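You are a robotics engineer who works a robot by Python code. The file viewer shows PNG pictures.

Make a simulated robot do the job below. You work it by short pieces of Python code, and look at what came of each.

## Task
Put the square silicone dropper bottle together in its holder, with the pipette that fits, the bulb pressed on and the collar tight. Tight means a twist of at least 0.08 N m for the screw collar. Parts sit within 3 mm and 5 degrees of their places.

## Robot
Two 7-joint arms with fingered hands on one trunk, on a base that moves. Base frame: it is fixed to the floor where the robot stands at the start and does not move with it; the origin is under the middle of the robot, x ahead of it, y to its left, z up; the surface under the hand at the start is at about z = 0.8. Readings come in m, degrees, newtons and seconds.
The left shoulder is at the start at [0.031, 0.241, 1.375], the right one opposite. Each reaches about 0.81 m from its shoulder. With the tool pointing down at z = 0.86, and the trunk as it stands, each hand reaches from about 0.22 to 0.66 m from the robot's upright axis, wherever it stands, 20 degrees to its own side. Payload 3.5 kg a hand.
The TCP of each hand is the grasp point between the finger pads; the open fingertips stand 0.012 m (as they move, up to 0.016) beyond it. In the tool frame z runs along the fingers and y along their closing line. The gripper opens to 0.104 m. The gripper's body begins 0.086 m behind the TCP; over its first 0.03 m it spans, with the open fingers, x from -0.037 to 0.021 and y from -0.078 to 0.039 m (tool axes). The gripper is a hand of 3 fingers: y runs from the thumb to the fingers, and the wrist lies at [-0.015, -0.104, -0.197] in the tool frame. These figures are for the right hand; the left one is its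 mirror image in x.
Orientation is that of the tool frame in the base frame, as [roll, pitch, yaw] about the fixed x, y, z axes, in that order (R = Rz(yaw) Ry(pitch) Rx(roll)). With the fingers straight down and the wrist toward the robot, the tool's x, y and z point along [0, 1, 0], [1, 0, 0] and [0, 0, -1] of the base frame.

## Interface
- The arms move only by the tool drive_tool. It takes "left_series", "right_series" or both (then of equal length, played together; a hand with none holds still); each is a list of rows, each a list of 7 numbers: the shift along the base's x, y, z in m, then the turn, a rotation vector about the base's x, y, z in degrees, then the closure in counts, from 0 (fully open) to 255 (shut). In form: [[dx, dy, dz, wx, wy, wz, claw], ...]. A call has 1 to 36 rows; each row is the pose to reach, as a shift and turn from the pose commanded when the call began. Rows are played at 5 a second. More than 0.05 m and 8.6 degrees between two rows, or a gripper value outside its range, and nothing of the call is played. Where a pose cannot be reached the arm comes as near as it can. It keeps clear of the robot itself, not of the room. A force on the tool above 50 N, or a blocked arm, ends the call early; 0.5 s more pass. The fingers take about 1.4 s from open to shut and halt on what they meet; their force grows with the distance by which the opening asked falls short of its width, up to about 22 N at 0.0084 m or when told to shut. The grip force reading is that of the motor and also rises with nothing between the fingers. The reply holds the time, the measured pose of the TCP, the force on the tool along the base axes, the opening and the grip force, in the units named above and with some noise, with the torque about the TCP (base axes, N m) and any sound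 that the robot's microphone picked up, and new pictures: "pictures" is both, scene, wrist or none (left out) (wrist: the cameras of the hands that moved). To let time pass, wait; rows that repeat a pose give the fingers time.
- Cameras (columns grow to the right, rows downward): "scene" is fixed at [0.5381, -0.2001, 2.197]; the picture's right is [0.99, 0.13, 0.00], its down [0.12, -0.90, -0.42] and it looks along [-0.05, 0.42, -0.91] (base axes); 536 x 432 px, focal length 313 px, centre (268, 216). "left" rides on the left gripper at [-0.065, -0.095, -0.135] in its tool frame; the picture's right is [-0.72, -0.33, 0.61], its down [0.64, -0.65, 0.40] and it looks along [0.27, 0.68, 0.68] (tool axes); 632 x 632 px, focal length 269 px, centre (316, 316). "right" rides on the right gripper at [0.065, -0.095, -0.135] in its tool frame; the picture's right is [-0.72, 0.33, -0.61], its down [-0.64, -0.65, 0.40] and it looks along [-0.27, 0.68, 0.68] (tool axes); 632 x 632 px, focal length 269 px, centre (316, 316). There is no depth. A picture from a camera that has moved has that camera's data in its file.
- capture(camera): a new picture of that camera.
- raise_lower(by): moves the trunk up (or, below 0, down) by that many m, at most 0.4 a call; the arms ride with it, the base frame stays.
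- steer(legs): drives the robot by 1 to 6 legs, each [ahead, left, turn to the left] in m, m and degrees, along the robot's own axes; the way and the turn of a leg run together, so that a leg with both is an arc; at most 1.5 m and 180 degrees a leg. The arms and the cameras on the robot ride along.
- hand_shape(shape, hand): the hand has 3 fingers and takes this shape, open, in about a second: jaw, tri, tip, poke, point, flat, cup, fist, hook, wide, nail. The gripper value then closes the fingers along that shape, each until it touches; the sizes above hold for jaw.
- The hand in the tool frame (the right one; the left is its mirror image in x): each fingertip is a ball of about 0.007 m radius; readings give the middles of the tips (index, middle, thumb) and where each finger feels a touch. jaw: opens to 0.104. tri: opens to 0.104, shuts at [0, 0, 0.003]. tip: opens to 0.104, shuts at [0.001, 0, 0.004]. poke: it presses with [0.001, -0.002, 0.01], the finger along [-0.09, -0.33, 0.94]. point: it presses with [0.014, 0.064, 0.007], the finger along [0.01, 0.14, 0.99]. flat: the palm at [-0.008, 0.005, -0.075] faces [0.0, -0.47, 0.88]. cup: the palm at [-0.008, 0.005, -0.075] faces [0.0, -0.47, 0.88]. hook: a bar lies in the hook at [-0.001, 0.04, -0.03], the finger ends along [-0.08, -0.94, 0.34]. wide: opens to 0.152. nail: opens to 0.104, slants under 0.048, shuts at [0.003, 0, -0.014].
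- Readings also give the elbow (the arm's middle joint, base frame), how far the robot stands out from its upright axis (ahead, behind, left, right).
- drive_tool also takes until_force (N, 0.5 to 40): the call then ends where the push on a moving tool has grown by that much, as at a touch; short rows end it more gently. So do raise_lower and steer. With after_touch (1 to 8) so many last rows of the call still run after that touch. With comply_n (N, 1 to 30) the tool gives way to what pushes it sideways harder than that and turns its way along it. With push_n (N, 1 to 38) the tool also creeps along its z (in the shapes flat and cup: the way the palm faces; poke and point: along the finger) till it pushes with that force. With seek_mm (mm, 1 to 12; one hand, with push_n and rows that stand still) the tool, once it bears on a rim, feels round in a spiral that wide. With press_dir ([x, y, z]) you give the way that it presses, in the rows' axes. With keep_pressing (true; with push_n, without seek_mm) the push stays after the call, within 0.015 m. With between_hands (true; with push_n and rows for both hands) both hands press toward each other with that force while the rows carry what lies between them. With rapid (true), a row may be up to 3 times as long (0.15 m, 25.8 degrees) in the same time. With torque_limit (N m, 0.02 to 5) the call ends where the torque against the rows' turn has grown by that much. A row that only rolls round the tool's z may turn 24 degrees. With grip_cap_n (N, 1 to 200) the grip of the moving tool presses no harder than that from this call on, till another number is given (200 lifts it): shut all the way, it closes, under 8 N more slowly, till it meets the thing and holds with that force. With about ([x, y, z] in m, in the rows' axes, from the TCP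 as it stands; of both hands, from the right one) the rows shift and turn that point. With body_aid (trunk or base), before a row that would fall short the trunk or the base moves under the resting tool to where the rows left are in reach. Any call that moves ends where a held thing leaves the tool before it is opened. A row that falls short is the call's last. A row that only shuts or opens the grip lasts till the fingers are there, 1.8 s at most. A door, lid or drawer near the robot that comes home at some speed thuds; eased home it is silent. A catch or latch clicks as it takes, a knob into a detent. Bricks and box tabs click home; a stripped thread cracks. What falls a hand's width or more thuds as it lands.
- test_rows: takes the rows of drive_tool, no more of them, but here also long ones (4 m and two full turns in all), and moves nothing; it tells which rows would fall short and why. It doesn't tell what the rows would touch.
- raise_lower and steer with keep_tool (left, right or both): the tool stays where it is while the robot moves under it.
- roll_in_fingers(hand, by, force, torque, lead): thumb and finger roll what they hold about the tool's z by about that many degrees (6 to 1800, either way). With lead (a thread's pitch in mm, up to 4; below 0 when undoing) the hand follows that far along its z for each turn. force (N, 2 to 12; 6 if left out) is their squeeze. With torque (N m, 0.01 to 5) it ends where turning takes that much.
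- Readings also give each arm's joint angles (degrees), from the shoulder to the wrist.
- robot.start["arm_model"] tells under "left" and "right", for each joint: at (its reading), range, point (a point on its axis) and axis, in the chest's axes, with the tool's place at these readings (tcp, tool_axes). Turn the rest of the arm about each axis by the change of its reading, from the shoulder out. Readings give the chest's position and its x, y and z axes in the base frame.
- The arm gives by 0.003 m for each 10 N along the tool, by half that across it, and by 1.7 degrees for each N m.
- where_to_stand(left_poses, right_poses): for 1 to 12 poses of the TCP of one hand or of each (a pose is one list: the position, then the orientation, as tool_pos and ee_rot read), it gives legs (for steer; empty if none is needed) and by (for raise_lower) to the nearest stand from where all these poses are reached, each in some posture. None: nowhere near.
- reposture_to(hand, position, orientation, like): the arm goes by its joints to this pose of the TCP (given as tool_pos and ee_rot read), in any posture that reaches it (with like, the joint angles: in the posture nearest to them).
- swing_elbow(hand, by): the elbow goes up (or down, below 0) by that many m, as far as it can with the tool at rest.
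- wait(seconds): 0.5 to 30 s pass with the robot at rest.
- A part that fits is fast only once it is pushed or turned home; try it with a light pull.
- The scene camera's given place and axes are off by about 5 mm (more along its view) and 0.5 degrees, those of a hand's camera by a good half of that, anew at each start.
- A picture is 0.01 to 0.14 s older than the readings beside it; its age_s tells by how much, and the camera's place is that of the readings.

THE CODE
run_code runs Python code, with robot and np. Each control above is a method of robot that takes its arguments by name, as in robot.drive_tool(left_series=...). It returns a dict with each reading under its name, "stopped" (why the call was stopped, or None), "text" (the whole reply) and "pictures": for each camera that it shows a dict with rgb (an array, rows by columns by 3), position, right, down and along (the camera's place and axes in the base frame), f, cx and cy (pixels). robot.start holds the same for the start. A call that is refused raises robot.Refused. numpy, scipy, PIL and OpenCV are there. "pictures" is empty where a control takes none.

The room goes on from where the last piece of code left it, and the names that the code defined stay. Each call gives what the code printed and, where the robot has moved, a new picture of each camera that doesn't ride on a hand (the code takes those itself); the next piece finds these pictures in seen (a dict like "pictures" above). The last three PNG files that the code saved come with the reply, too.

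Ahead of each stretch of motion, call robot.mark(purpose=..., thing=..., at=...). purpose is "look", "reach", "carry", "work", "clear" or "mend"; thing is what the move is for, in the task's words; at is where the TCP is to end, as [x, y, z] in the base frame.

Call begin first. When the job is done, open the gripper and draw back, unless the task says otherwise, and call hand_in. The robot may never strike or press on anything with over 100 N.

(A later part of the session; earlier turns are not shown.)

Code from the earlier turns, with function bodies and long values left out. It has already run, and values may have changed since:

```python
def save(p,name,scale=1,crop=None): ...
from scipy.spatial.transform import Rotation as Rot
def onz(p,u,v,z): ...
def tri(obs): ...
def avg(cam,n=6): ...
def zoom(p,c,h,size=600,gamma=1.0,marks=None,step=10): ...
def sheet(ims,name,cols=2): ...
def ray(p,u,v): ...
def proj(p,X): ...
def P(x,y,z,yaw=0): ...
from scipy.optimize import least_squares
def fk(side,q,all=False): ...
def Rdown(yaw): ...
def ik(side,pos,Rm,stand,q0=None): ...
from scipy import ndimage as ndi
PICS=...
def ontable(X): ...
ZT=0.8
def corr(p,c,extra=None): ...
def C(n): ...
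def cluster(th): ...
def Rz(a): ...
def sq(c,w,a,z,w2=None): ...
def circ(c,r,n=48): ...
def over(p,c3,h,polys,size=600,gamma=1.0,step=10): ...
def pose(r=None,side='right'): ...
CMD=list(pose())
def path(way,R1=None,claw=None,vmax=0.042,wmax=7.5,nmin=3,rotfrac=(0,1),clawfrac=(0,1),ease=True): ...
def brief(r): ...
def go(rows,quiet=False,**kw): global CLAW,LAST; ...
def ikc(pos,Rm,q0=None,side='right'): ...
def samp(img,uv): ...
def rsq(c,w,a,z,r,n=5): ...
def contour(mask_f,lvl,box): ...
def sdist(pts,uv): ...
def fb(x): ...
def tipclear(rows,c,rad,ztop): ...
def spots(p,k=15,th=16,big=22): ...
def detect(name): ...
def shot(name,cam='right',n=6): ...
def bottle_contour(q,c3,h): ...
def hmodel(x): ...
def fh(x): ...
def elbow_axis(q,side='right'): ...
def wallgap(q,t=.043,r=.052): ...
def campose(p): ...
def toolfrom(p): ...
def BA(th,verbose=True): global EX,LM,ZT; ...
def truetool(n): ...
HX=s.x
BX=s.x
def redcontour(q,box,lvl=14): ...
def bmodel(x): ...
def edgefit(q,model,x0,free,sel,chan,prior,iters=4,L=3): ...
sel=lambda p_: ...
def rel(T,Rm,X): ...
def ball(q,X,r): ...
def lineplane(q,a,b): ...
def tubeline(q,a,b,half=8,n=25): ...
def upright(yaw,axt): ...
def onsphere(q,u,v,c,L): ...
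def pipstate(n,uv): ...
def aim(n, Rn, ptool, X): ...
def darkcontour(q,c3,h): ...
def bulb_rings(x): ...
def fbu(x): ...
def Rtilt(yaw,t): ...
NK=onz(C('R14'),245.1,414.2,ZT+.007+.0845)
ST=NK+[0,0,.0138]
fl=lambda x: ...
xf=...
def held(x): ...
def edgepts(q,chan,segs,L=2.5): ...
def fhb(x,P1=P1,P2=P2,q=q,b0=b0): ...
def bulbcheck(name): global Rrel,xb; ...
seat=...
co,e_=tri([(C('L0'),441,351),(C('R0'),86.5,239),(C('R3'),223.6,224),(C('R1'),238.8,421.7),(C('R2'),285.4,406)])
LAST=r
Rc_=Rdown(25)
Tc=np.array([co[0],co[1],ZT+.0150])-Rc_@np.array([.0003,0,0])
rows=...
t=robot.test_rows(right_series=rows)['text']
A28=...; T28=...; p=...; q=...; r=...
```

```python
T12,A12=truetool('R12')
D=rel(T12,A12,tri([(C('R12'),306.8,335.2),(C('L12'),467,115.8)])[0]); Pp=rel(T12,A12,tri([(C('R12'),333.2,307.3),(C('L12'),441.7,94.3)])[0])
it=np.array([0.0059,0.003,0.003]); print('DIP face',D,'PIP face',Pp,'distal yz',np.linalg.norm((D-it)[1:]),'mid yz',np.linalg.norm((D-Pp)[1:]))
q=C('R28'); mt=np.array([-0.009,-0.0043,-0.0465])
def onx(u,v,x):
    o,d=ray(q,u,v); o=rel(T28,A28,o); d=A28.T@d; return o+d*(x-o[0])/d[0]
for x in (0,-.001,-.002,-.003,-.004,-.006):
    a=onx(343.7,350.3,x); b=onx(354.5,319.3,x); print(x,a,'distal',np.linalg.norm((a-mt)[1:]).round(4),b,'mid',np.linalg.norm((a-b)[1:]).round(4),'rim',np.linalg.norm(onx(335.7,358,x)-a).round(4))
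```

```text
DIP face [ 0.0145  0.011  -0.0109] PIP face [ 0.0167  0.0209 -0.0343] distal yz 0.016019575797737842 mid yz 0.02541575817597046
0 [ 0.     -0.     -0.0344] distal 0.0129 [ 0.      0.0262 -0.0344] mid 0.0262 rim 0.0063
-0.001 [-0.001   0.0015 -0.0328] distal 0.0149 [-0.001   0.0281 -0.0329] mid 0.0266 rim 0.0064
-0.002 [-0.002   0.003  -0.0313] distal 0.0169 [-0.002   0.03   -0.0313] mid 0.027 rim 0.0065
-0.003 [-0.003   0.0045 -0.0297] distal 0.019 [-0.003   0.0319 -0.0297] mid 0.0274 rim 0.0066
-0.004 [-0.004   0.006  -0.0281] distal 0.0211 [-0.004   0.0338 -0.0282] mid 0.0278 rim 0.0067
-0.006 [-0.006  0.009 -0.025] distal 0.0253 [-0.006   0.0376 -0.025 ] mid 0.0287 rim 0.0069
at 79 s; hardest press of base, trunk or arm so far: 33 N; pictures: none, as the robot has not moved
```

```python
LEAN=Rot.from_euler('y',5,degrees=True).as_matrix()
Rc2=Rdown(25)@LEAN; pin=np.array([.0002,-.0005,.0036])
Tg=aim('R28',Rc2,pin,co-[0,0,.005]); print(Tg-CMD[0])
Tg=Tg+[0,-.0004,0]
rows=path([Tg],Rc2,claw=165,nmin=3)
r=go(rows,grip_cap_n=6); p=shot('R29'); BA(0.002,False); T29,A29=truetool('R29'); print(T29,'collar axis 5 mm under its top, in tool',rel(T29,A29,co-[0,0,.005]))
tips=np.array(LAST['right_fingertips'])@A29.T+T29; q=C('R29')
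sheet([over(q,co+[0,0,.0],55,[circ(co,.0137),circ(co,.0082),circ([co[0],co[1],ZT],.0137)]+[ball(q,x,.007) for x in tips],1000,gamma=.7)],'a.png',1)
```

```text
[ 0.0009  0.001  -0.0039]
clock: 79.8
right_tool_pos: [0.5339, 0.1572, 0.8159]
right_ee_rot: [179.8, -4.9, 114.9]
right_force: [-0.5, 0.3, 0.2]
right_ft_torque: [0.02, -0.03, 0.02]
right_gripper_width: 0.0394
right_finger_force: 0.1
right_shape: tip
right_fingertips: [[-0.0001, 0.0251, 0.0039], [-0.0085, -0.0045, -0.0472], [-0.0004, -0.0271, 0.003]]
right_joint angles: [-9.9, 14.4, -0.8, 127.1, 2.7, -74.1, 26.6]
right_elbow: [0.2713, -0.1197, 0.941]
right joints allow a turn about the tool's z of: [30.0, -240.0]
hardest press of base, trunk or arm so far: 33 N
stops so far: 1
stopped None | meas-cmd mm [-1.7 -2.2  0.1]
[0.5364 0.1584 0.8169] collar axis 5 mm under its top, in tool [ 0.0011 -0.0013  0.0039]
at 80 s; hardest press of base, trunk or arm so far: 33 N; pictures: scene, a.png
```

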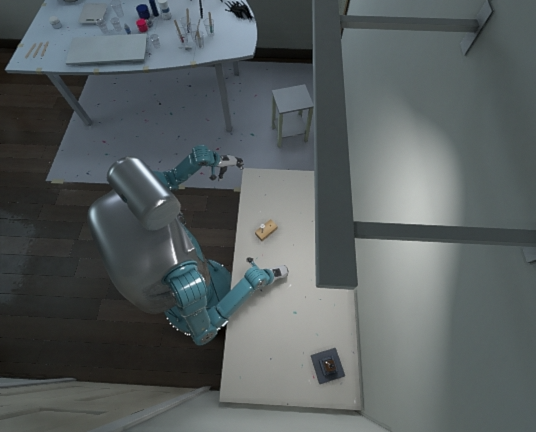

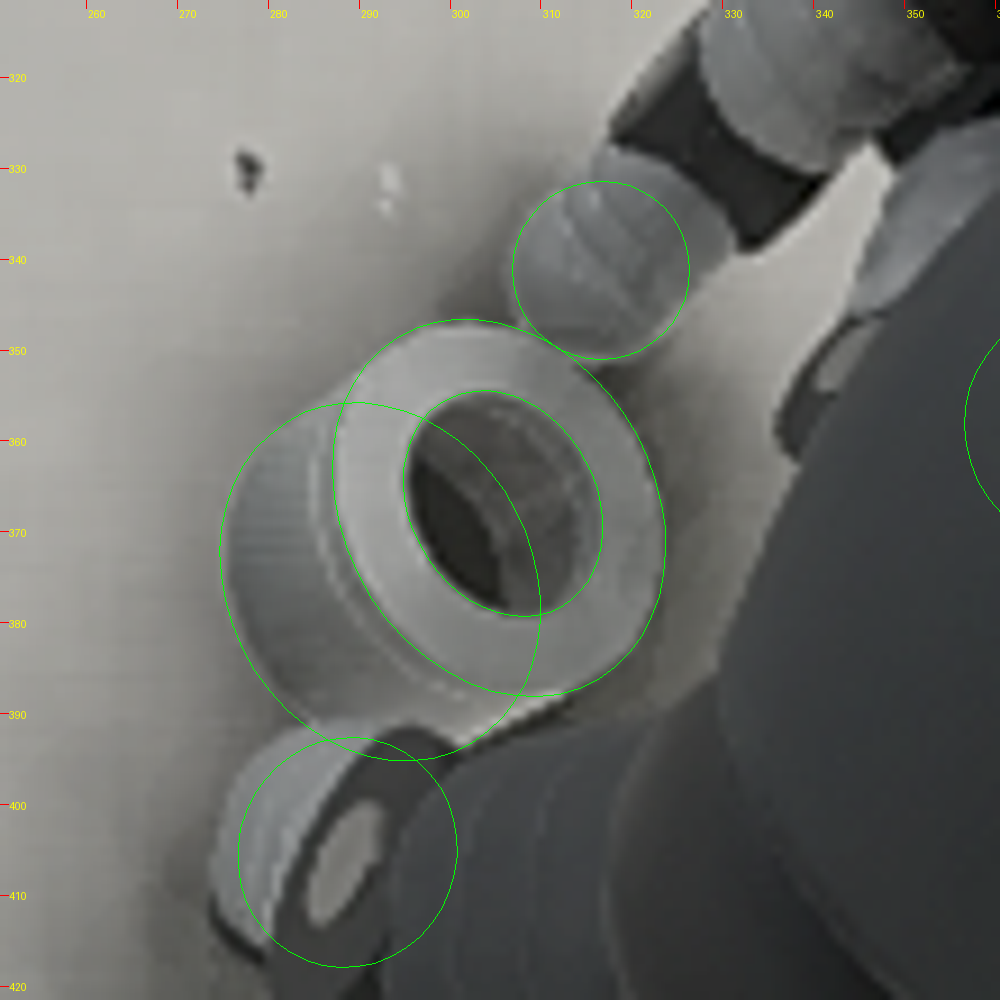

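```python
d=list(A29@np.array([.0005,-.0004,.0003]))
r=go([d+[0,0,0,175],d+[0,0,0,255]],grip_cap_n=7); p=shot('R30'); BA(0.002,False); T30,A30=truetool('R30'); q=C('R30')
print(rel(T30,A30,co-[0,0,.005]))
sheet([over(q,co+[0,0,.0],50,[circ(co,.0137),circ(co,.0082),circ([co[0],co[1],ZT],.0137)],1000,gamma=.7)],'a.png',1)
```

```text
clock: 81.3
right_tool_pos: [0.5335, 0.1604, 0.8168]
right_ee_rot: [179.7, -4.9, 114.9]
right_force: [-0.6, -0.2, 0.5]
right_ft_torque: [-0.02, -0.02, 0.02]
right_gripper_width: 0.0219
right_finger_force: 6.3
right_shape: tip
right_fingertips: [[-0.0004, 0.0176, 0.0042], [-0.0088, -0.0035, -0.0517], [0.0, -0.0205, 0.0027]]
right_touch: [[-0.0018, 0.0119, 0.0042], -, [-0.0014, -0.0153, 0.0028]]
right_joint angles: [-10.0, 14.2, -1.0, 127.2, 2.3, -74.2, 26.6]
right_elbow: [0.2701, -0.1213, 0.9433]
right joints allow a turn about the tool's z of: [30.0, -240.0]
hardest press of base, trunk or arm so far: 33 N
stops so far: 1
stopped None | meas-cmd mm [-1.5  0.7  1.3]
[-0.0002 -0.0008  0.0039]
at 81 s; hardest press of base, trunk or arm so far: 33 N; pictures: scene, a.png
```

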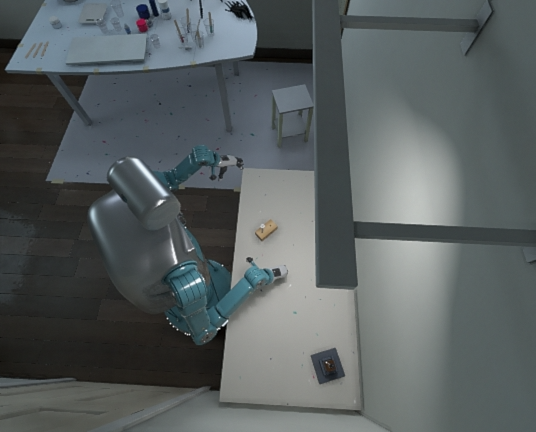

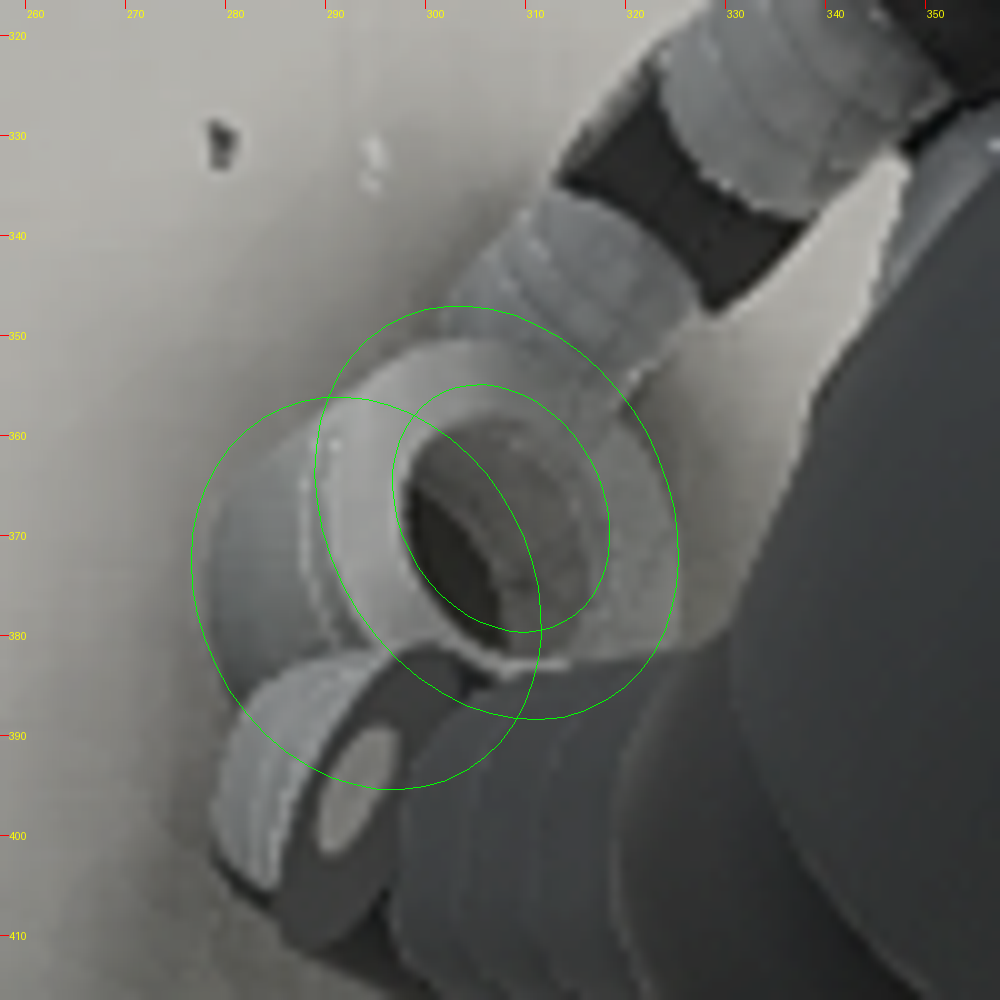

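```python
q=C('R27'); BT=onz(q,311.6,397.2,NK[2]+.0355); print('bulb top',BT,'neck',NK,xf)
cb=np.array([-.0022,-.0020,.0039])+LEAN.T@np.array([0,0,.0115])
Rk=Rdown(10)@LEAN
Th=np.array([xf[0],xf[1],NK[2]+.0355+.010])-Rk@cb; print(Th)
robot.mark(purpose='carry',thing='the screw collar, over the bulb onto the neck',at=[Th[0],Th[1],0.905])
rows=path([CMD[0]+[.003,-.003,.025],[.60,.08,.90],[.72,-.09,.958],Th+[-.010,.014,.005],Th],Rk,rotfrac=(.1,.9),vmax=.04)
t=robot.test_rows(right_series=rows)['text']; print(len(rows),t)
if 'every row' in t:
    r=go(rows); print('wall gap',wallgap(r['right_joint angles'])); p=shot('R31'); BA(0.002,False); T31,A31=truetool('R31'); q=C('R31')
    sheet([zoom(PICS['R30'][1],(295,375),50,900,gamma=.7),over(q,BT+[0,0,.01],50,[circ(BT,.0044)],900,gamma=.7)],'a.png',2)
```

```text
bulb top [ 0.7803 -0.1815  0.9286] neck [ 0.779  -0.1816  0.8931] [ 0.7794 -0.1817  0.0095]
[ 0.7811 -0.1795  0.9542]
16 every row is in reach
right fingertips at the last pose, as now bent (base frame): [[0.797, -0.177, 0.951], [0.779, -0.195, 1.006], [0.761, -0.184, 0.951]]
clock: 85.0
right_tool_pos: [0.7818, -0.1814, 0.955]
right_ee_rot: [179.7, -4.6, 100.0]
right_force: [0.1, 0.0, 1.0]
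right_ft_torque: [-0.02, -0.02, 0.0]
right_gripper_width: 0.0212
right_finger_force: 3.2
right_shape: tip
right_fingertips: [[-0.0004, 0.0176, 0.0042], [-0.0079, -0.0031, -0.0592], [0.0, -0.0205, 0.0027]]
right_touch: [[-0.0021, 0.0121, 0.0039], -, [-0.0025, -0.0137, 0.0019]]
right_joint angles: [-0.1, 49.0, 50.0, 83.9, 48.6, -79.4, -6.8]
right_elbow: [0.4242, -0.2149, 1.0512]
right joints allow a turn about the tool's z of: [130.0, -60.0]
hardest press of base, trunk or arm so far: 33 N
stops so far: 1
stopped None | meas-cmd mm [ 0.7 -1.9  0.8]
wall gap 0.097
at 85 s; hardest press of base, trunk or arm so far: 33 N; pictures: scene, a.png
```

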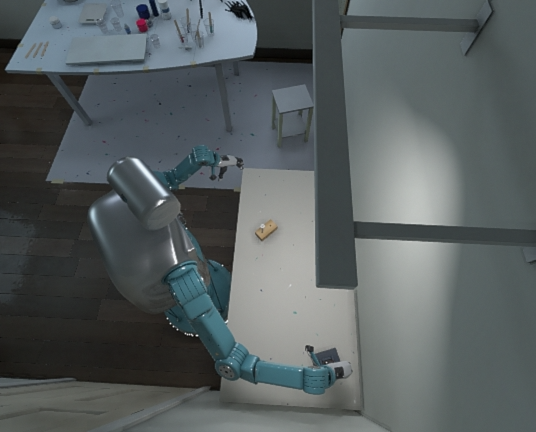

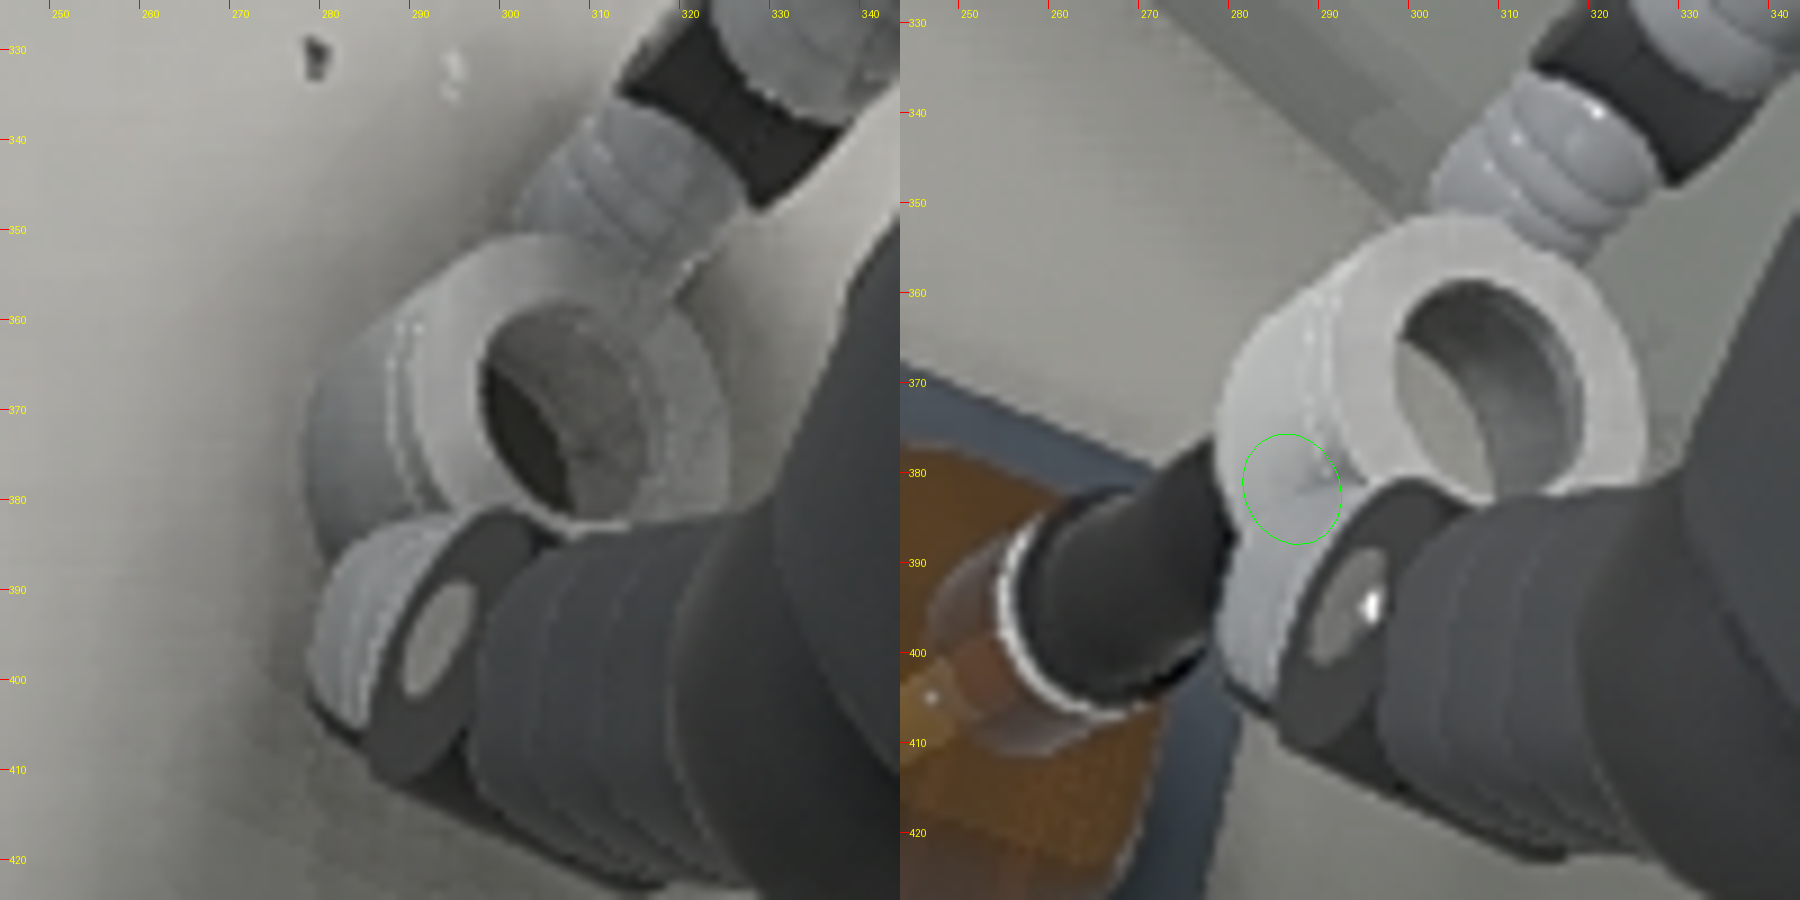

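```python
def edgepts2(chan,segs,L=2.0,sign=0):
    img=ndi.gaussian_filter(chan,.5); pts=[]
    for c,p_ in segs:
        p_=np.array(p_,float); nr=p_-c; nr/=np.linalg.norm(nr); ss=np.linspace(-L,L,41); gg=np.gradient(samp(img,p_+ss[:,None]*nr)); gg=abs(gg) if sign==0 else sign*gg; k=gg.argmax()
        w=np.clip(gg-.6*gg[k],0,None)*(abs(ss-ss[k])<1.2); pts.append(p_+w@ss/w.sum()*nr)
    return np.array(pts)
def collar(x,H=.0165):
    Rm=Rot.from_euler('xy',x[3:5],degrees=True).as_matrix(); f=lambda P:P@Rm.T+x[:3]
    return [f(circ([0,0,0],x[5])),f(circ([0,0,0],x[6])),f(circ([0,0,-H],x[5]))]
def fitcollar(n,hole,outer,ztop):
    q=C(n); g=q['rgb'].astype(float).mean(2); c=np.mean(hole,0)
    Ph=edgepts2(g,[(c,p_) for p_ in hole],sign=1); Po=edgepts2(g,[(c+[-6,3],p_) for p_ in outer],sign=0,L=1.5)
    x0=onz(q,*c,ztop)
    def f(x):
        m=[proj(q,a) for a in collar(x)]
        return np.r_[sdist(Ph,m[1])/.2,sdist(Po,np.r_[m[0],m[2]])/.25,(x[2]-ztop)/.0003,x[3:5]/3,(x[5]-.0137)/.0002,(x[6]-.0082)/.0002]
    s=least_squares(f,[*x0,0,0,.0137,.0082],x_scale=[.001]*3+[1,1,.001,.001],loss='soft_l1'); return s.x,np.median(abs(s.fun))
hole=[(298.7,368),(299.5,363.5),(301.5,360.8),(304,359),(307.5,358.7),(311,359.6),(314.5,362),(317.5,366),(319.2,370.5),(319.5,375),(318.3,379.5),(300,373.5),(302.5,378)]
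outer=[(278.5,374),(279,370),(280.5,366.5),(283,363),(279,378.5),(280,383),(289,358.5),(294,355),(300,351.7),(320,358.5),(323,363),(325.3,368),(326.6,373),(326.7,378)]
zt=(T31+A31@rel(T30,A30,co))[2]
xc,e_=fitcollar('R31',hole,outer,zt); print(xc,e_); m=collar(xc); ctop=m[0].mean(0); cbot=m[2].mean(0); print('top',ctop,rel(T31,A31,ctop),'bottom',cbot,rel(T31,A31,cbot))
q=C('R31'); g=q['rgb'].astype(float).mean(2)
xf3,e_,pts=edgefit(q,fl,xf,[0,1,2],lambda p_:p_[0]<266 and p_[1]>385,q['rgb'][...,2].astype(float),[.002,.002,.0001],L=1.5); print('pipette flange',xf3,e_,len(pts))
sheet([over(q,BT+[0,0,.005],50,m+[circ([xf3[0],xf3[1],NK[2]+.002],.0095),circ([xf3[0],xf3[1],NK[2]-.0187],.0097)],1000,gamma=.7)],'a.png',1)
```

```text
[ 0.7799 -0.1825  0.9568 -0.7036  0.5086  0.0135  0.008 ] 0.3438456542168229
top [ 0.7799 -0.1825  0.9568] [-0.0016 -0.0023 -0.0012] bottom [ 0.7798 -0.1828  0.9403] [-0.0032 -0.0025  0.0152]
Traceback (most recent call last):
  File "code60", line 24, in <module>
    xf3,e_,pts=edgefit(q,fl,xf,[0,1,2],lambda p_:p_[0]<266 and p_[1]>385,q['rgb'][...,2].astype(float),[.002,.002,.0001],L=1.5); print('pipette flange',xf3,e_,len(pts))
               ~~~~~~~^^^^^^^^^^^^^^^^^^^^^^^^^^^^^^^^^^^^^^^^^^^^^^^^^^^^^^^^^^^^^^^^^^^^^^^^^^^^^^^^^^^^^^^^^^^^^^^^^^^^^^^^^
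  File "code26", line 13, in edgefit
    ss=np.linspace(-L,L,8*L+1); pr=samp(img,p_+ss[:,None]*nrm); g=abs(np.gradient(pr)); k=g.argmax()
TypeError: 'float' object cannot be interpreted as an integer
at 85 s; hardest press of base, trunk or arm so far: 33 N; pictures: none, as the robot has not moved
```

```python
xf3,e_,pts=edgefit(q,fl,xf,[0,1,2],lambda p_:p_[0]<266 and p_[1]>385,q['rgb'][...,2].astype(float),[.002,.002,.0001],L=2); print('pipette flange',xf3,e_,len(pts))
print('T',T31,'CMD',CMD[0])
sheet([over(q,BT+[0,0,.005],50,m+[circ([xf3[0],xf3[1],NK[2]+.002],.0095),circ([xf3[0],xf3[1],NK[2]-.0187],.0097)],1000,gamma=.7)],'a.png',1)
```

```text
pipette flange [ 0.7809 -0.1813  0.0095] 0.7658278926801431 30
T [ 0.7819 -0.1805  0.9558] CMD [ 0.7811 -0.1795  0.9542]
at 85 s; hardest press of base, trunk or arm so far: 33 N; pictures: a.png
```

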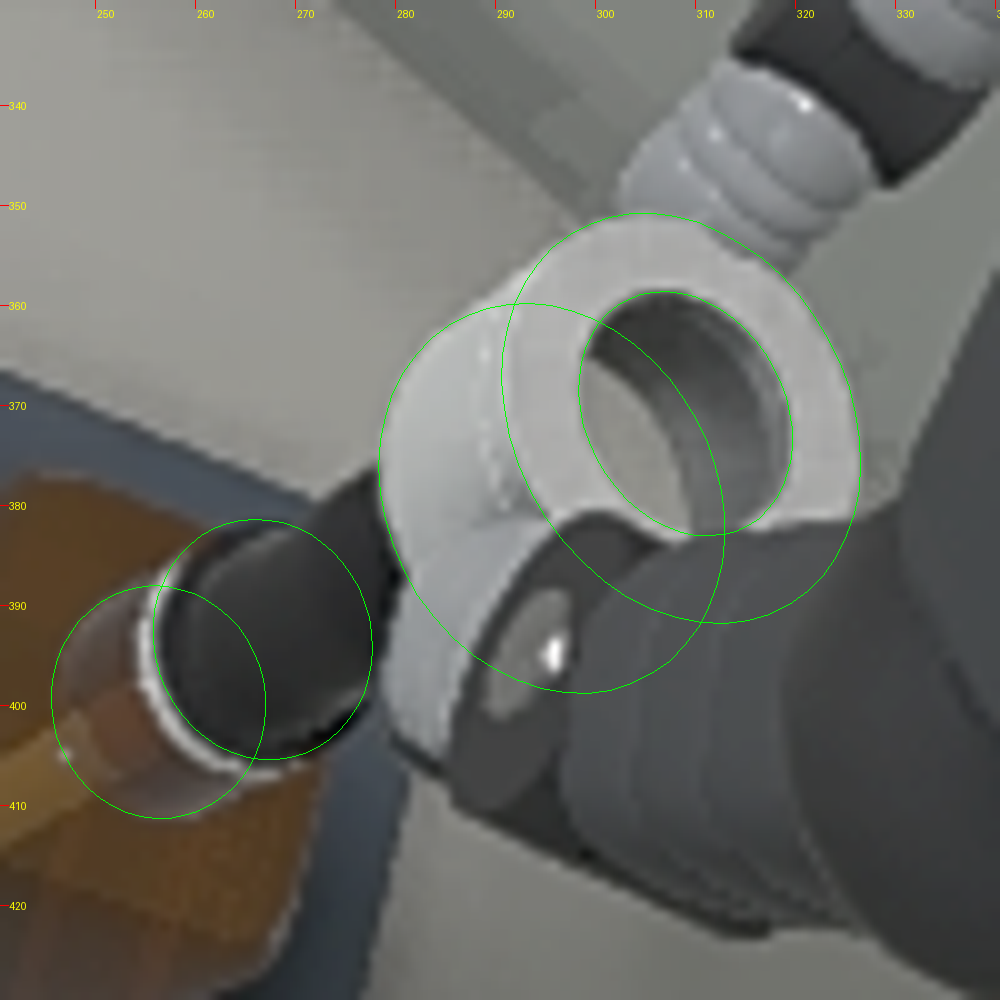

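```python
ctt=rel(T31,A31,ctop); cbt=rel(T31,A31,cbot)
rows=[[-.0002,.0007,-z,0,0,0,255] for z in (.005,.010,.015,.020,.025,.030,.035,.039)]
r=go(rows,until_force=3)
p=shot('R32'); BA(0.002,False); T32,A32=truetool('R32'); q=C('R32'); print('collar top',T32+A32@ctt,'bottom',T32+A32@cbt)
m=[(a-T31)@A31@A32.T+T32 for a in collar(xc)]
sheet([over(q,BT+[0,0,-.02],45,m+[circ([xf[0],xf[1],NK[2]+.0003],.0095),circ([xf[0],xf[1],NK[2]-.0187],.0097),circ(BT,.0044)],900,gamma=.7),over(q,BT+[0,0,-.02],45,[],900,gamma=.7)],'a.png',2)
```

```text
clock: 86.9
right_tool_pos: [0.7799, -0.1802, 0.915]
right_ee_rot: [-180.0, -4.9, 100.0]
right_force: [0.3, 0.4, -0.3]
right_ft_torque: [0.02, -0.01, -0.02]
right_gripper_width: 0.023
right_finger_force: 3.2
right_shape: tip
right_fingertips: [[-0.0004, 0.0176, 0.0042], [-0.0079, -0.0044, -0.054], [0.0, -0.0205, 0.0027]]
right_touch: [[-0.0003, 0.0124, 0.004], -, [-0.0021, -0.0138, 0.0028]]
right_joint angles: [-0.3, 46.0, 48.2, 81.0, 47.7, -74.6, -9.2]
right_elbow: [0.4146, -0.2061, 1.0338]
right joints allow a turn about the tool's z of: [130.0, -60.0]
hardest press of base, trunk or arm so far: 33 N
stops so far: 1
stopped None | meas-cmd mm [-1.  -1.4 -0.2]
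collar top [ 0.779  -0.1818  0.9171] bottom [ 0.7788 -0.182   0.9006]
at 87 s; hardest press of base, trunk or arm so far: 33 N; pictures: scene, a.png
```

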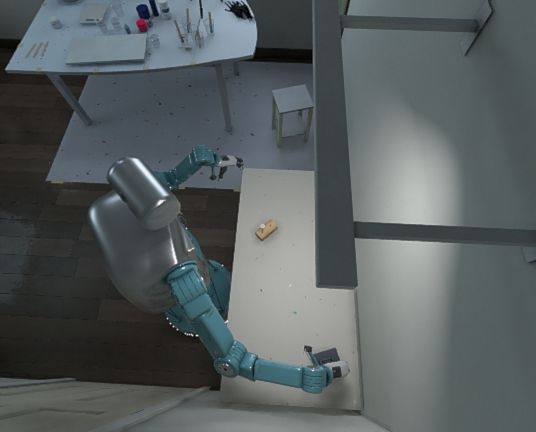

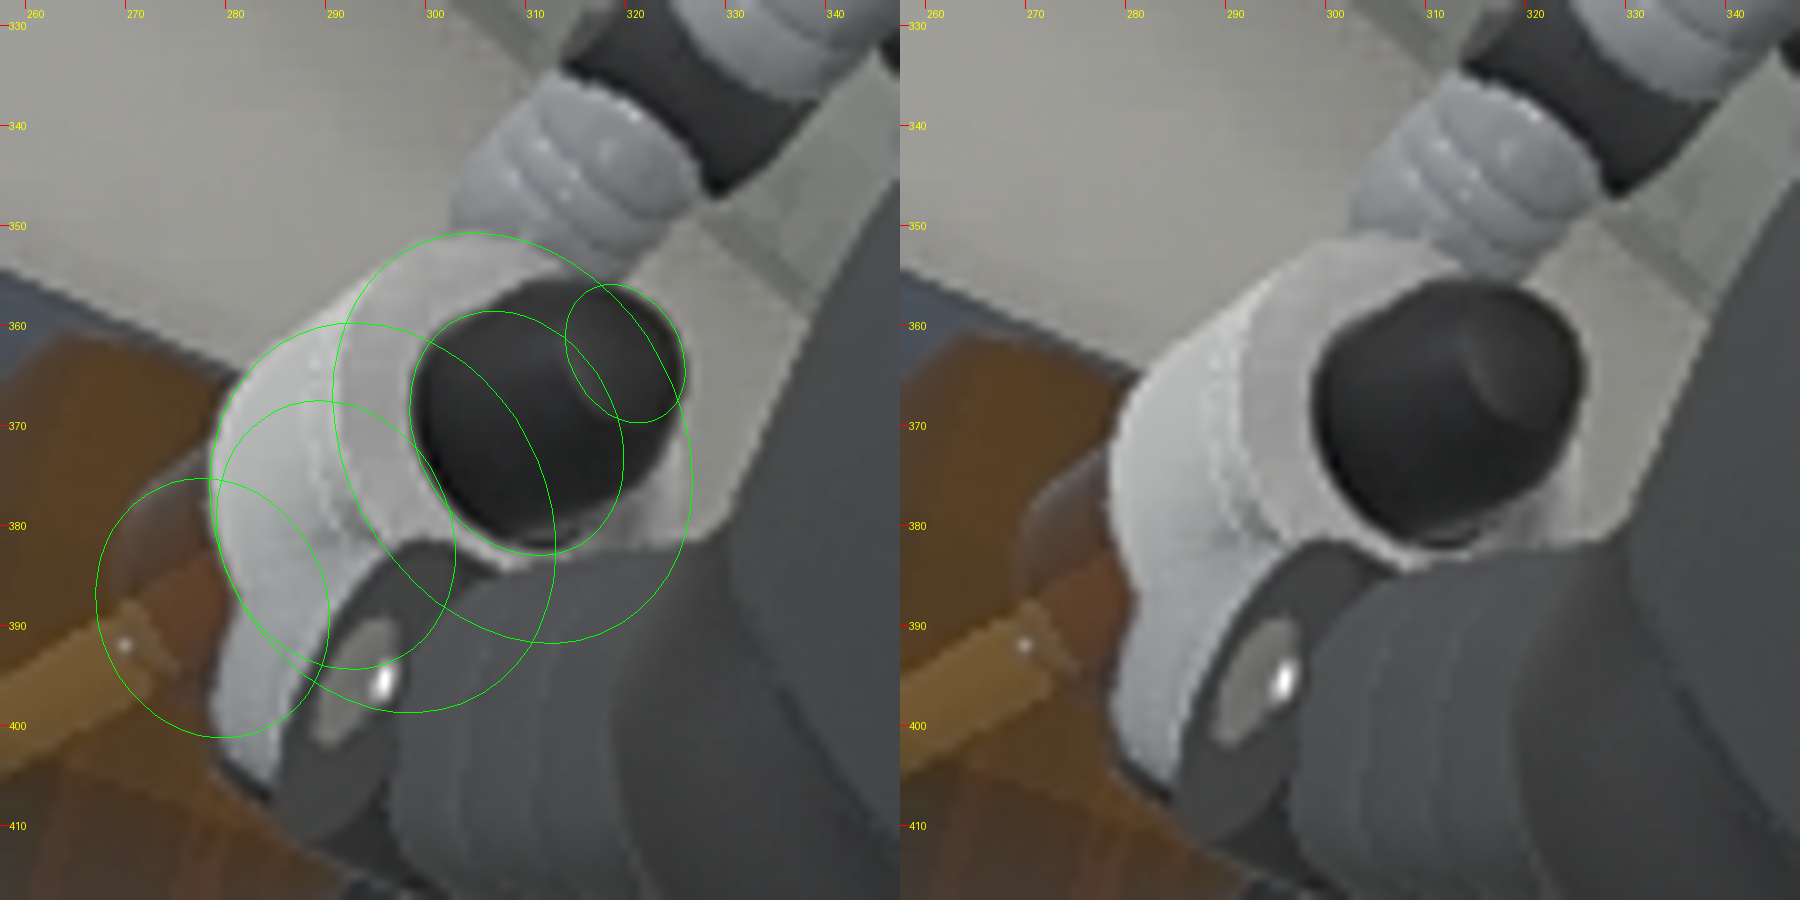

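```python
rows=[[.0006,.0003,-z,0,0,0,255] for z in (.002,.004,.006,.008,.010,.012,.014,.016,.018,.020)]
r=go(rows,until_force=2.5)
def collarcheck(n,ov=True):
    p=shot(n); BA(0.002,False); T,A=truetool(n); q=C(n); print('T',T,'collar top (if rigid)',T+A@ctt-[xf[0],xf[1],NK[2]])
    m=[(a-T31)@A31@A.T+T for a in collar(xc)]
    sheet([over(q,BT+[0,0,-.025],48,(m if ov else [])+[circ([xf[0],xf[1],NK[2]-.0177],.0097),circ(BT,.0044)],900,gamma=.7),over(q,BT+[0,0,-.025],48,[],900,gamma=.7)],'a.png',2)
collarcheck('R33')
```

```text
clock: 88.7
right_tool_pos: [0.7823, -0.179, 0.9069]
right_ee_rot: [-180.0, -4.9, 100.0]
right_force: [0.1, 0.5, 1.6]
right_ft_torque: [-0.01, 0.01, -0.02]
right_gripper_width: 0.0242
right_finger_force: 4.1
right_shape: tip
right_fingertips: [[-0.0004, 0.0176, 0.0042], [-0.0075, -0.0031, -0.0551], [0.0, -0.0205, 0.0027]]
right_touch: [[-0.0009, 0.0116, 0.0025], -, [-0.0005, -0.0141, 0.0026]]
right_joint angles: [0.0, 45.5, 47.5, 79.9, 47.4, -73.3, -9.8]
right_elbow: [0.416, -0.2026, 1.033]
right joints allow a turn about the tool's z of: [130.0, -60.0]
hardest press of base, trunk or arm so far: 33 N
stops so far: 1
stopped in row 7 (right hand): the force on the tool changed by as much as was asked; the commanded pose now lies on the row's line, as far along as the tool got
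stopped stopped in row 7 (right hand): the force on the tool changed by as much as was asked; the commanded pose now lies on the row's line, as far along as the tool got | meas-cmd mm [0. 0. 0.]
T [ 0.7824 -0.1789  0.9078] collar top (if rigid) [0.001  0.0007 0.0158]
at 89 s; hardest press of base, trunk or arm so far: 33 N; pictures: scene, a.png
```

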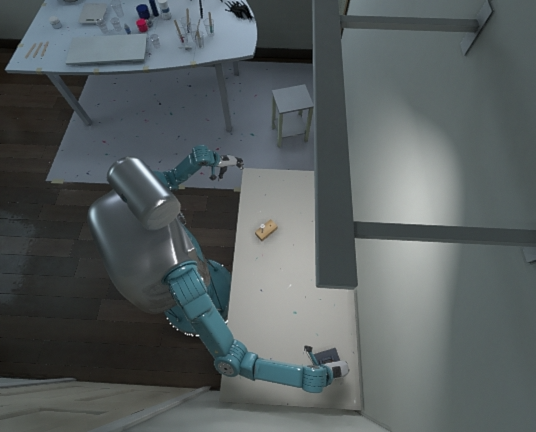

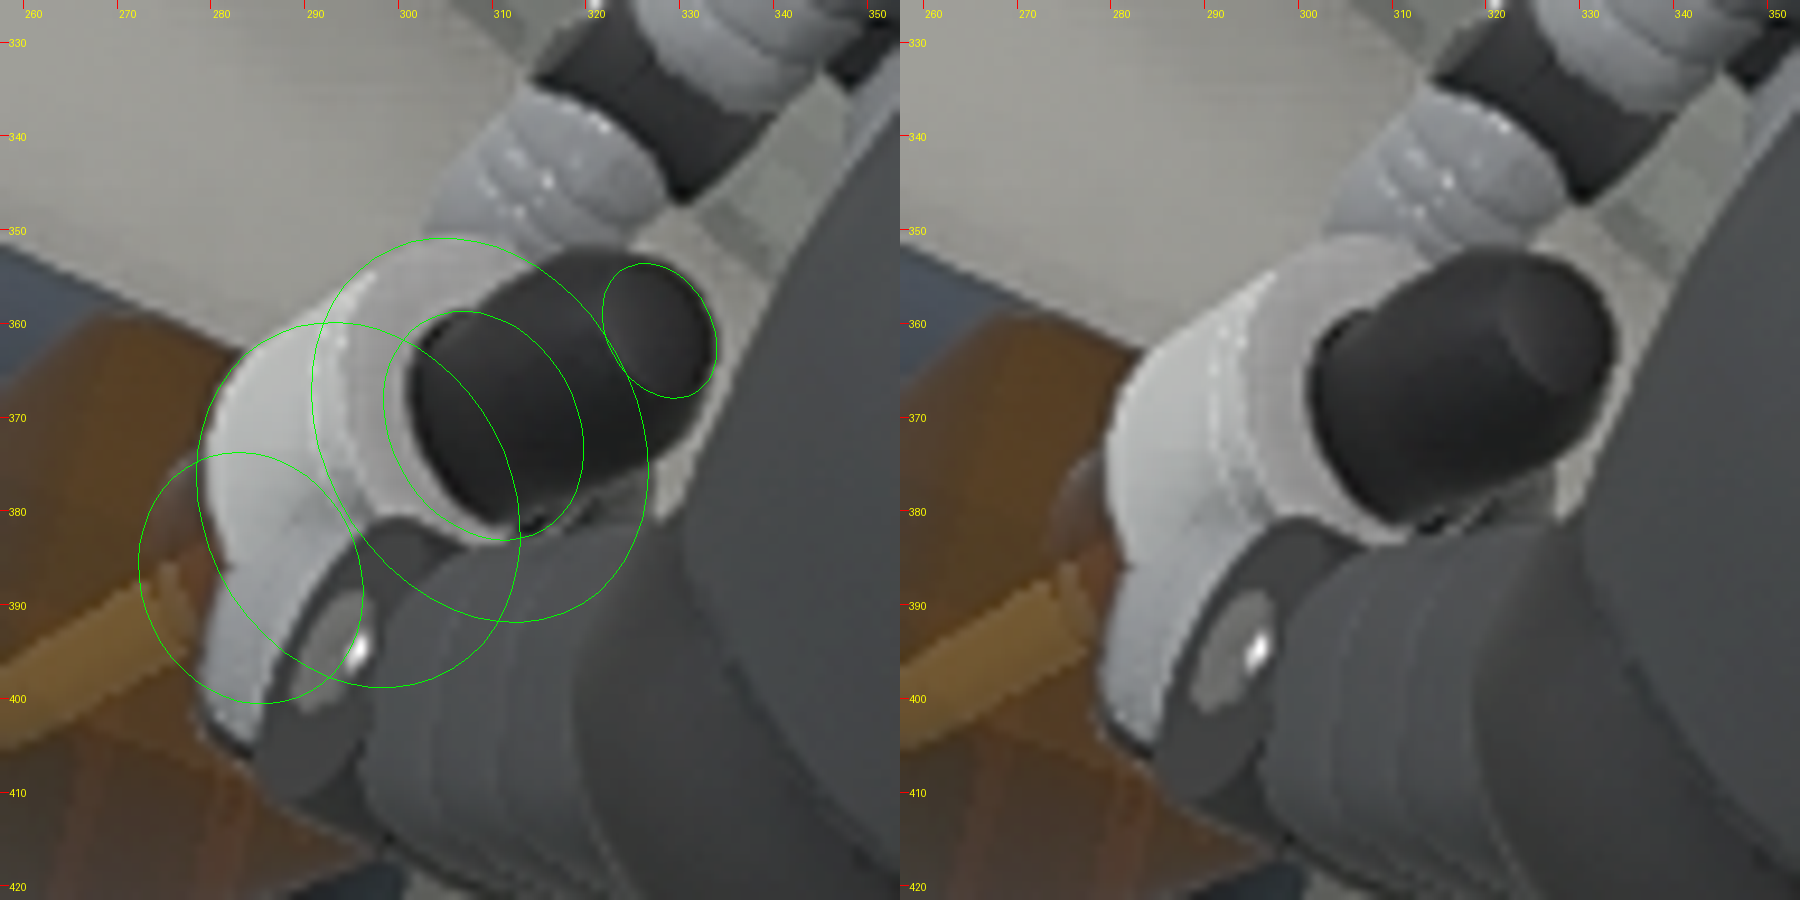

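```python
def fitcollar2(n,hole,outer,x0,zsd=.001,xysd=.01,axis=None):
    q=C(n); g=q['rgb'].astype(float).mean(2); c=proj(q,x0[:3])
    Ph=edgepts2(g,[(c,p_) for p_ in hole],sign=1); Po=edgepts2(g,[(c+[-6,3],p_) for p_ in outer],sign=0,L=1.5)
    def f(x):
        m=[proj(q,a) for a in collar(np.r_[x,.0135,.008])]
        o=[sdist(Ph,m[1])/.2,sdist(Po,np.r_[m[0],m[2]])/.25,[(x[2]-x0[2])/zsd],x[3:5]/5]
        if axis is not None: o.append((x[:2]-axis)/xysd)
        return np.concatenate(o)
    s=least_squares(f,x0[:5],x_scale=[.001]*3+[1,1],loss='soft_l1'); return np.r_[s.x,.0135,.008],np.median(abs(s.fun))
T33,A33=truetool('R33'); x0=np.r_[T33+A33@ctt+[0,0,.001],0,0]
x33,e_=fitcollar2('R33',[(300.7,367),(301.3,363.5),(303,360.3),(306,358.6),(301.5,372),(303.5,376.5),(306.5,380),(310,382)],[(279.4,374),(279.8,370),(281,366.5),(284,362.5),(280,379),(281.3,384),(290,358.5),(295,355),(300,351.6),(305,350.4)],x0)
m=collar(x33); print(x33,e_,'top',m[0].mean(0)-[xf[0],xf[1],NK[2]],'bottom',m[2].mean(0)-[xf[0],xf[1],NK[2]]); print('in tool',rel(T33,A33,m[0].mean(0)),rel(T33,A33,m[2].mean(0)))
q=C('R33'); print('neck foot',onz(q,284.5,387,NK[2]-.0177),'bulb top',onz(q,327.3,360.3,BT[2]))
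sheet([over(q,BT+[0,0,-.025],40,m,1000,gamma=.7)],'a.png',1)
```

```text
[ 0.7813 -0.1816  0.9095  1.1167  3.9196  0.0135  0.008 ] 0.47957195239021644 top [0.0018 0.0001 0.0164] bottom [ 0.0007  0.0004 -0.0001]
in tool [-0.0023 -0.0015 -0.0019] [-0.0032 -0.0026  0.0145]
neck foot [ 0.7793 -0.1817  0.8754] bulb top [ 0.7802 -0.1811  0.9286]
at 89 s; hardest press of base, trunk or arm so far: 33 N; pictures: a.png
```

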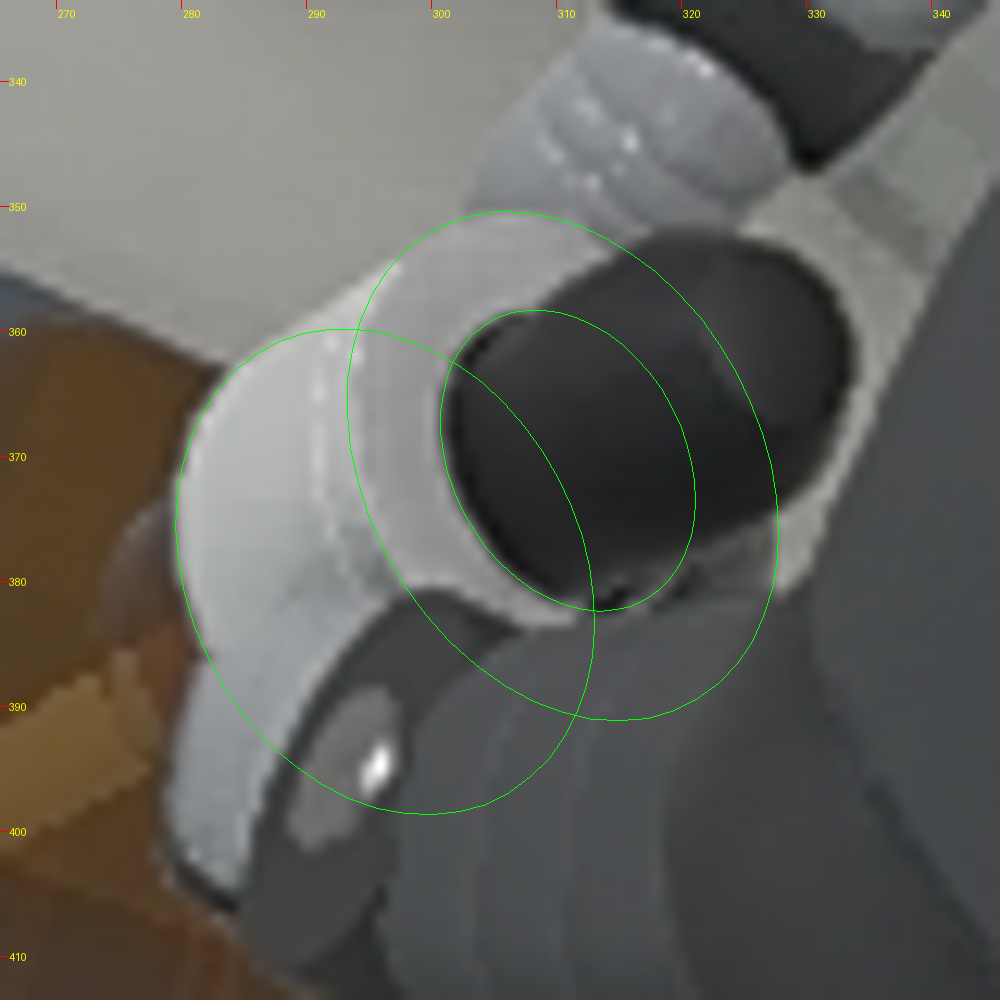

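```python
robot.mark(purpose='work',thing='seat the screw collar on the neck',at=[0.781,-0.179,0.902])
rows=[[-.0008,-.0002,.001,0,0,0,255],[-.0014,-.0004,.001,0,0,0,255]]+[[-.0014,-.0004,-z,0,0,0,255] for z in (0,.0015,.003,.0045,.006,.008,.010)]
r=go(rows,until_force=2.5); collarcheck('R34')
```

```text
clock: 91.0
right_tool_pos: [0.7798, -0.1789, 0.9041]
right_ee_rot: [-180.0, -4.9, 100.0]
right_force: [0.0, 0.9, 1.0]
right_ft_torque: [0.04, 0.0, -0.04]
right_gripper_width: 0.0208
right_finger_force: 6.0
right_shape: tip
right_fingertips: [[-0.0004, 0.0155, 0.0038], [-0.0085, -0.0032, -0.0562], [0.0, -0.0205, 0.0027]]
right_touch: [[-0.0019, 0.0123, 0.0038], -, [-0.0031, -0.0143, 0.0033]]
right_joint angles: [-0.3, 45.0, 47.6, 80.0, 47.3, -72.9, -10.0]
right_elbow: [0.4124, -0.2027, 1.0313]
right joints allow a turn about the tool's z of: [130.0, -60.0]
hardest press of base, trunk or arm so far: 33 N
stops so far: 1
stopped in row 9 (right hand): the force on the tool changed by as much as was asked; the commanded pose now lies on the row's line, as far along as the tool got
stopped stopped in row 9 (right hand): the force on the tool changed by as much as was asked; the commanded pose now lies on the row's line, as far along as the tool got | meas-cmd mm [0. 0. 0.]
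T [ 0.7807 -0.179   0.9037] collar top (if rigid) [-0.0007  0.0006  0.0117]
at 91 s; hardest press of base, trunk or arm so far: 33 N; pictures: scene, a.png
```

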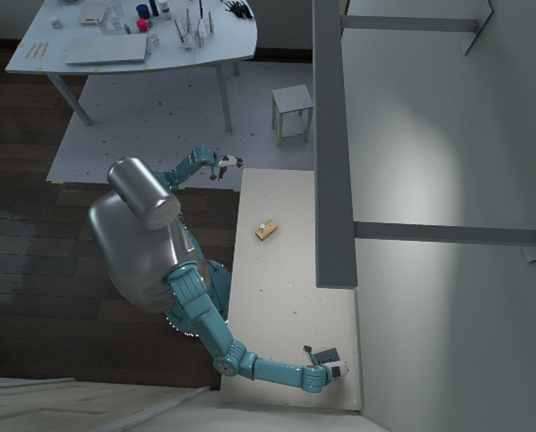

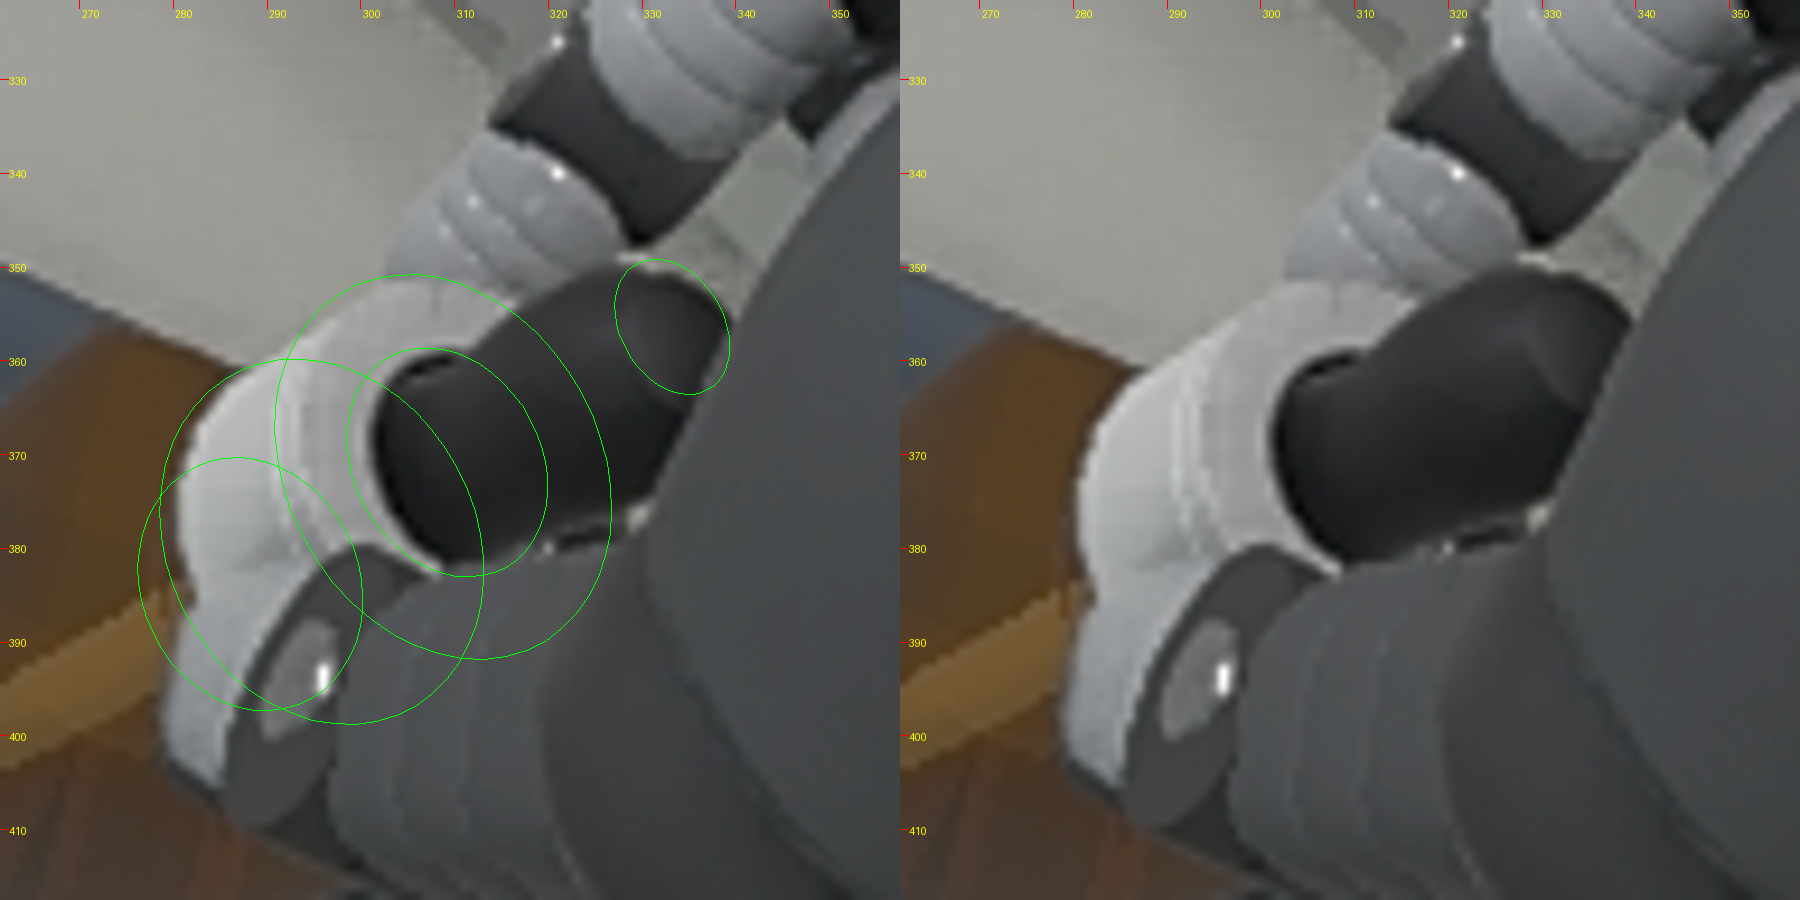

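```python
T34,A34=truetool('R34'); x0=np.r_[T34+A34@ctt+[0,0,.001],0,0]
x34,e_=fitcollar2('R34',[(301.2,368),(301.8,364.5),(303.5,361.3),(306.5,359.4),(309,359),(302,373),(304,377.3),(307,381)],[(280.5,375),(281,371),(282.3,367),(285,363),(281.2,380),(282.3,384.5),(291,358.8),(296,355),(301,352.3),(306,351.5)],x0,axis=np.array([.7795,-.1818]),xysd=.0006)
m=collar(x34); print(x34,e_,'top',m[0].mean(0)-[xf[0],xf[1],NK[2]],'bottom',m[2].mean(0)-[xf[0],xf[1],NK[2]]); print('in tool',rel(T34,A34,m[0].mean(0)),rel(T34,A34,m[2].mean(0)))
q=C('R34'); print('bulb top',onz(q,334.3,357.7,BT[2]))
bt=[rsq([xf[0],xf[1]],BX[3],HX[2],NK[2]-.0187,BX[7]),rsq([xf[0],xf[1]],BX[3],HX[2],NK[2]-.0845,BX[7])]
sheet([over(q,BT+[0,0,-.025],40,m,900,gamma=.7),over(q,BT+[0,0,-.07],70,bt,900,gamma=.6)],'a.png',2)
```

```text
[ 0.7795 -0.1822  0.9052  0.2608  0.377   0.0135  0.008 ] 0.6176323059045123 top [ 0.0001 -0.0005  0.0121] bottom [-0.0001 -0.0004 -0.0044]
in tool [-0.0028 -0.0018 -0.0018] [-0.0041 -0.0019  0.0147]
bulb top [ 0.7801 -0.1825  0.9286]
at 91 s; hardest press of base, trunk or arm so far: 33 N; pictures: a.png
```

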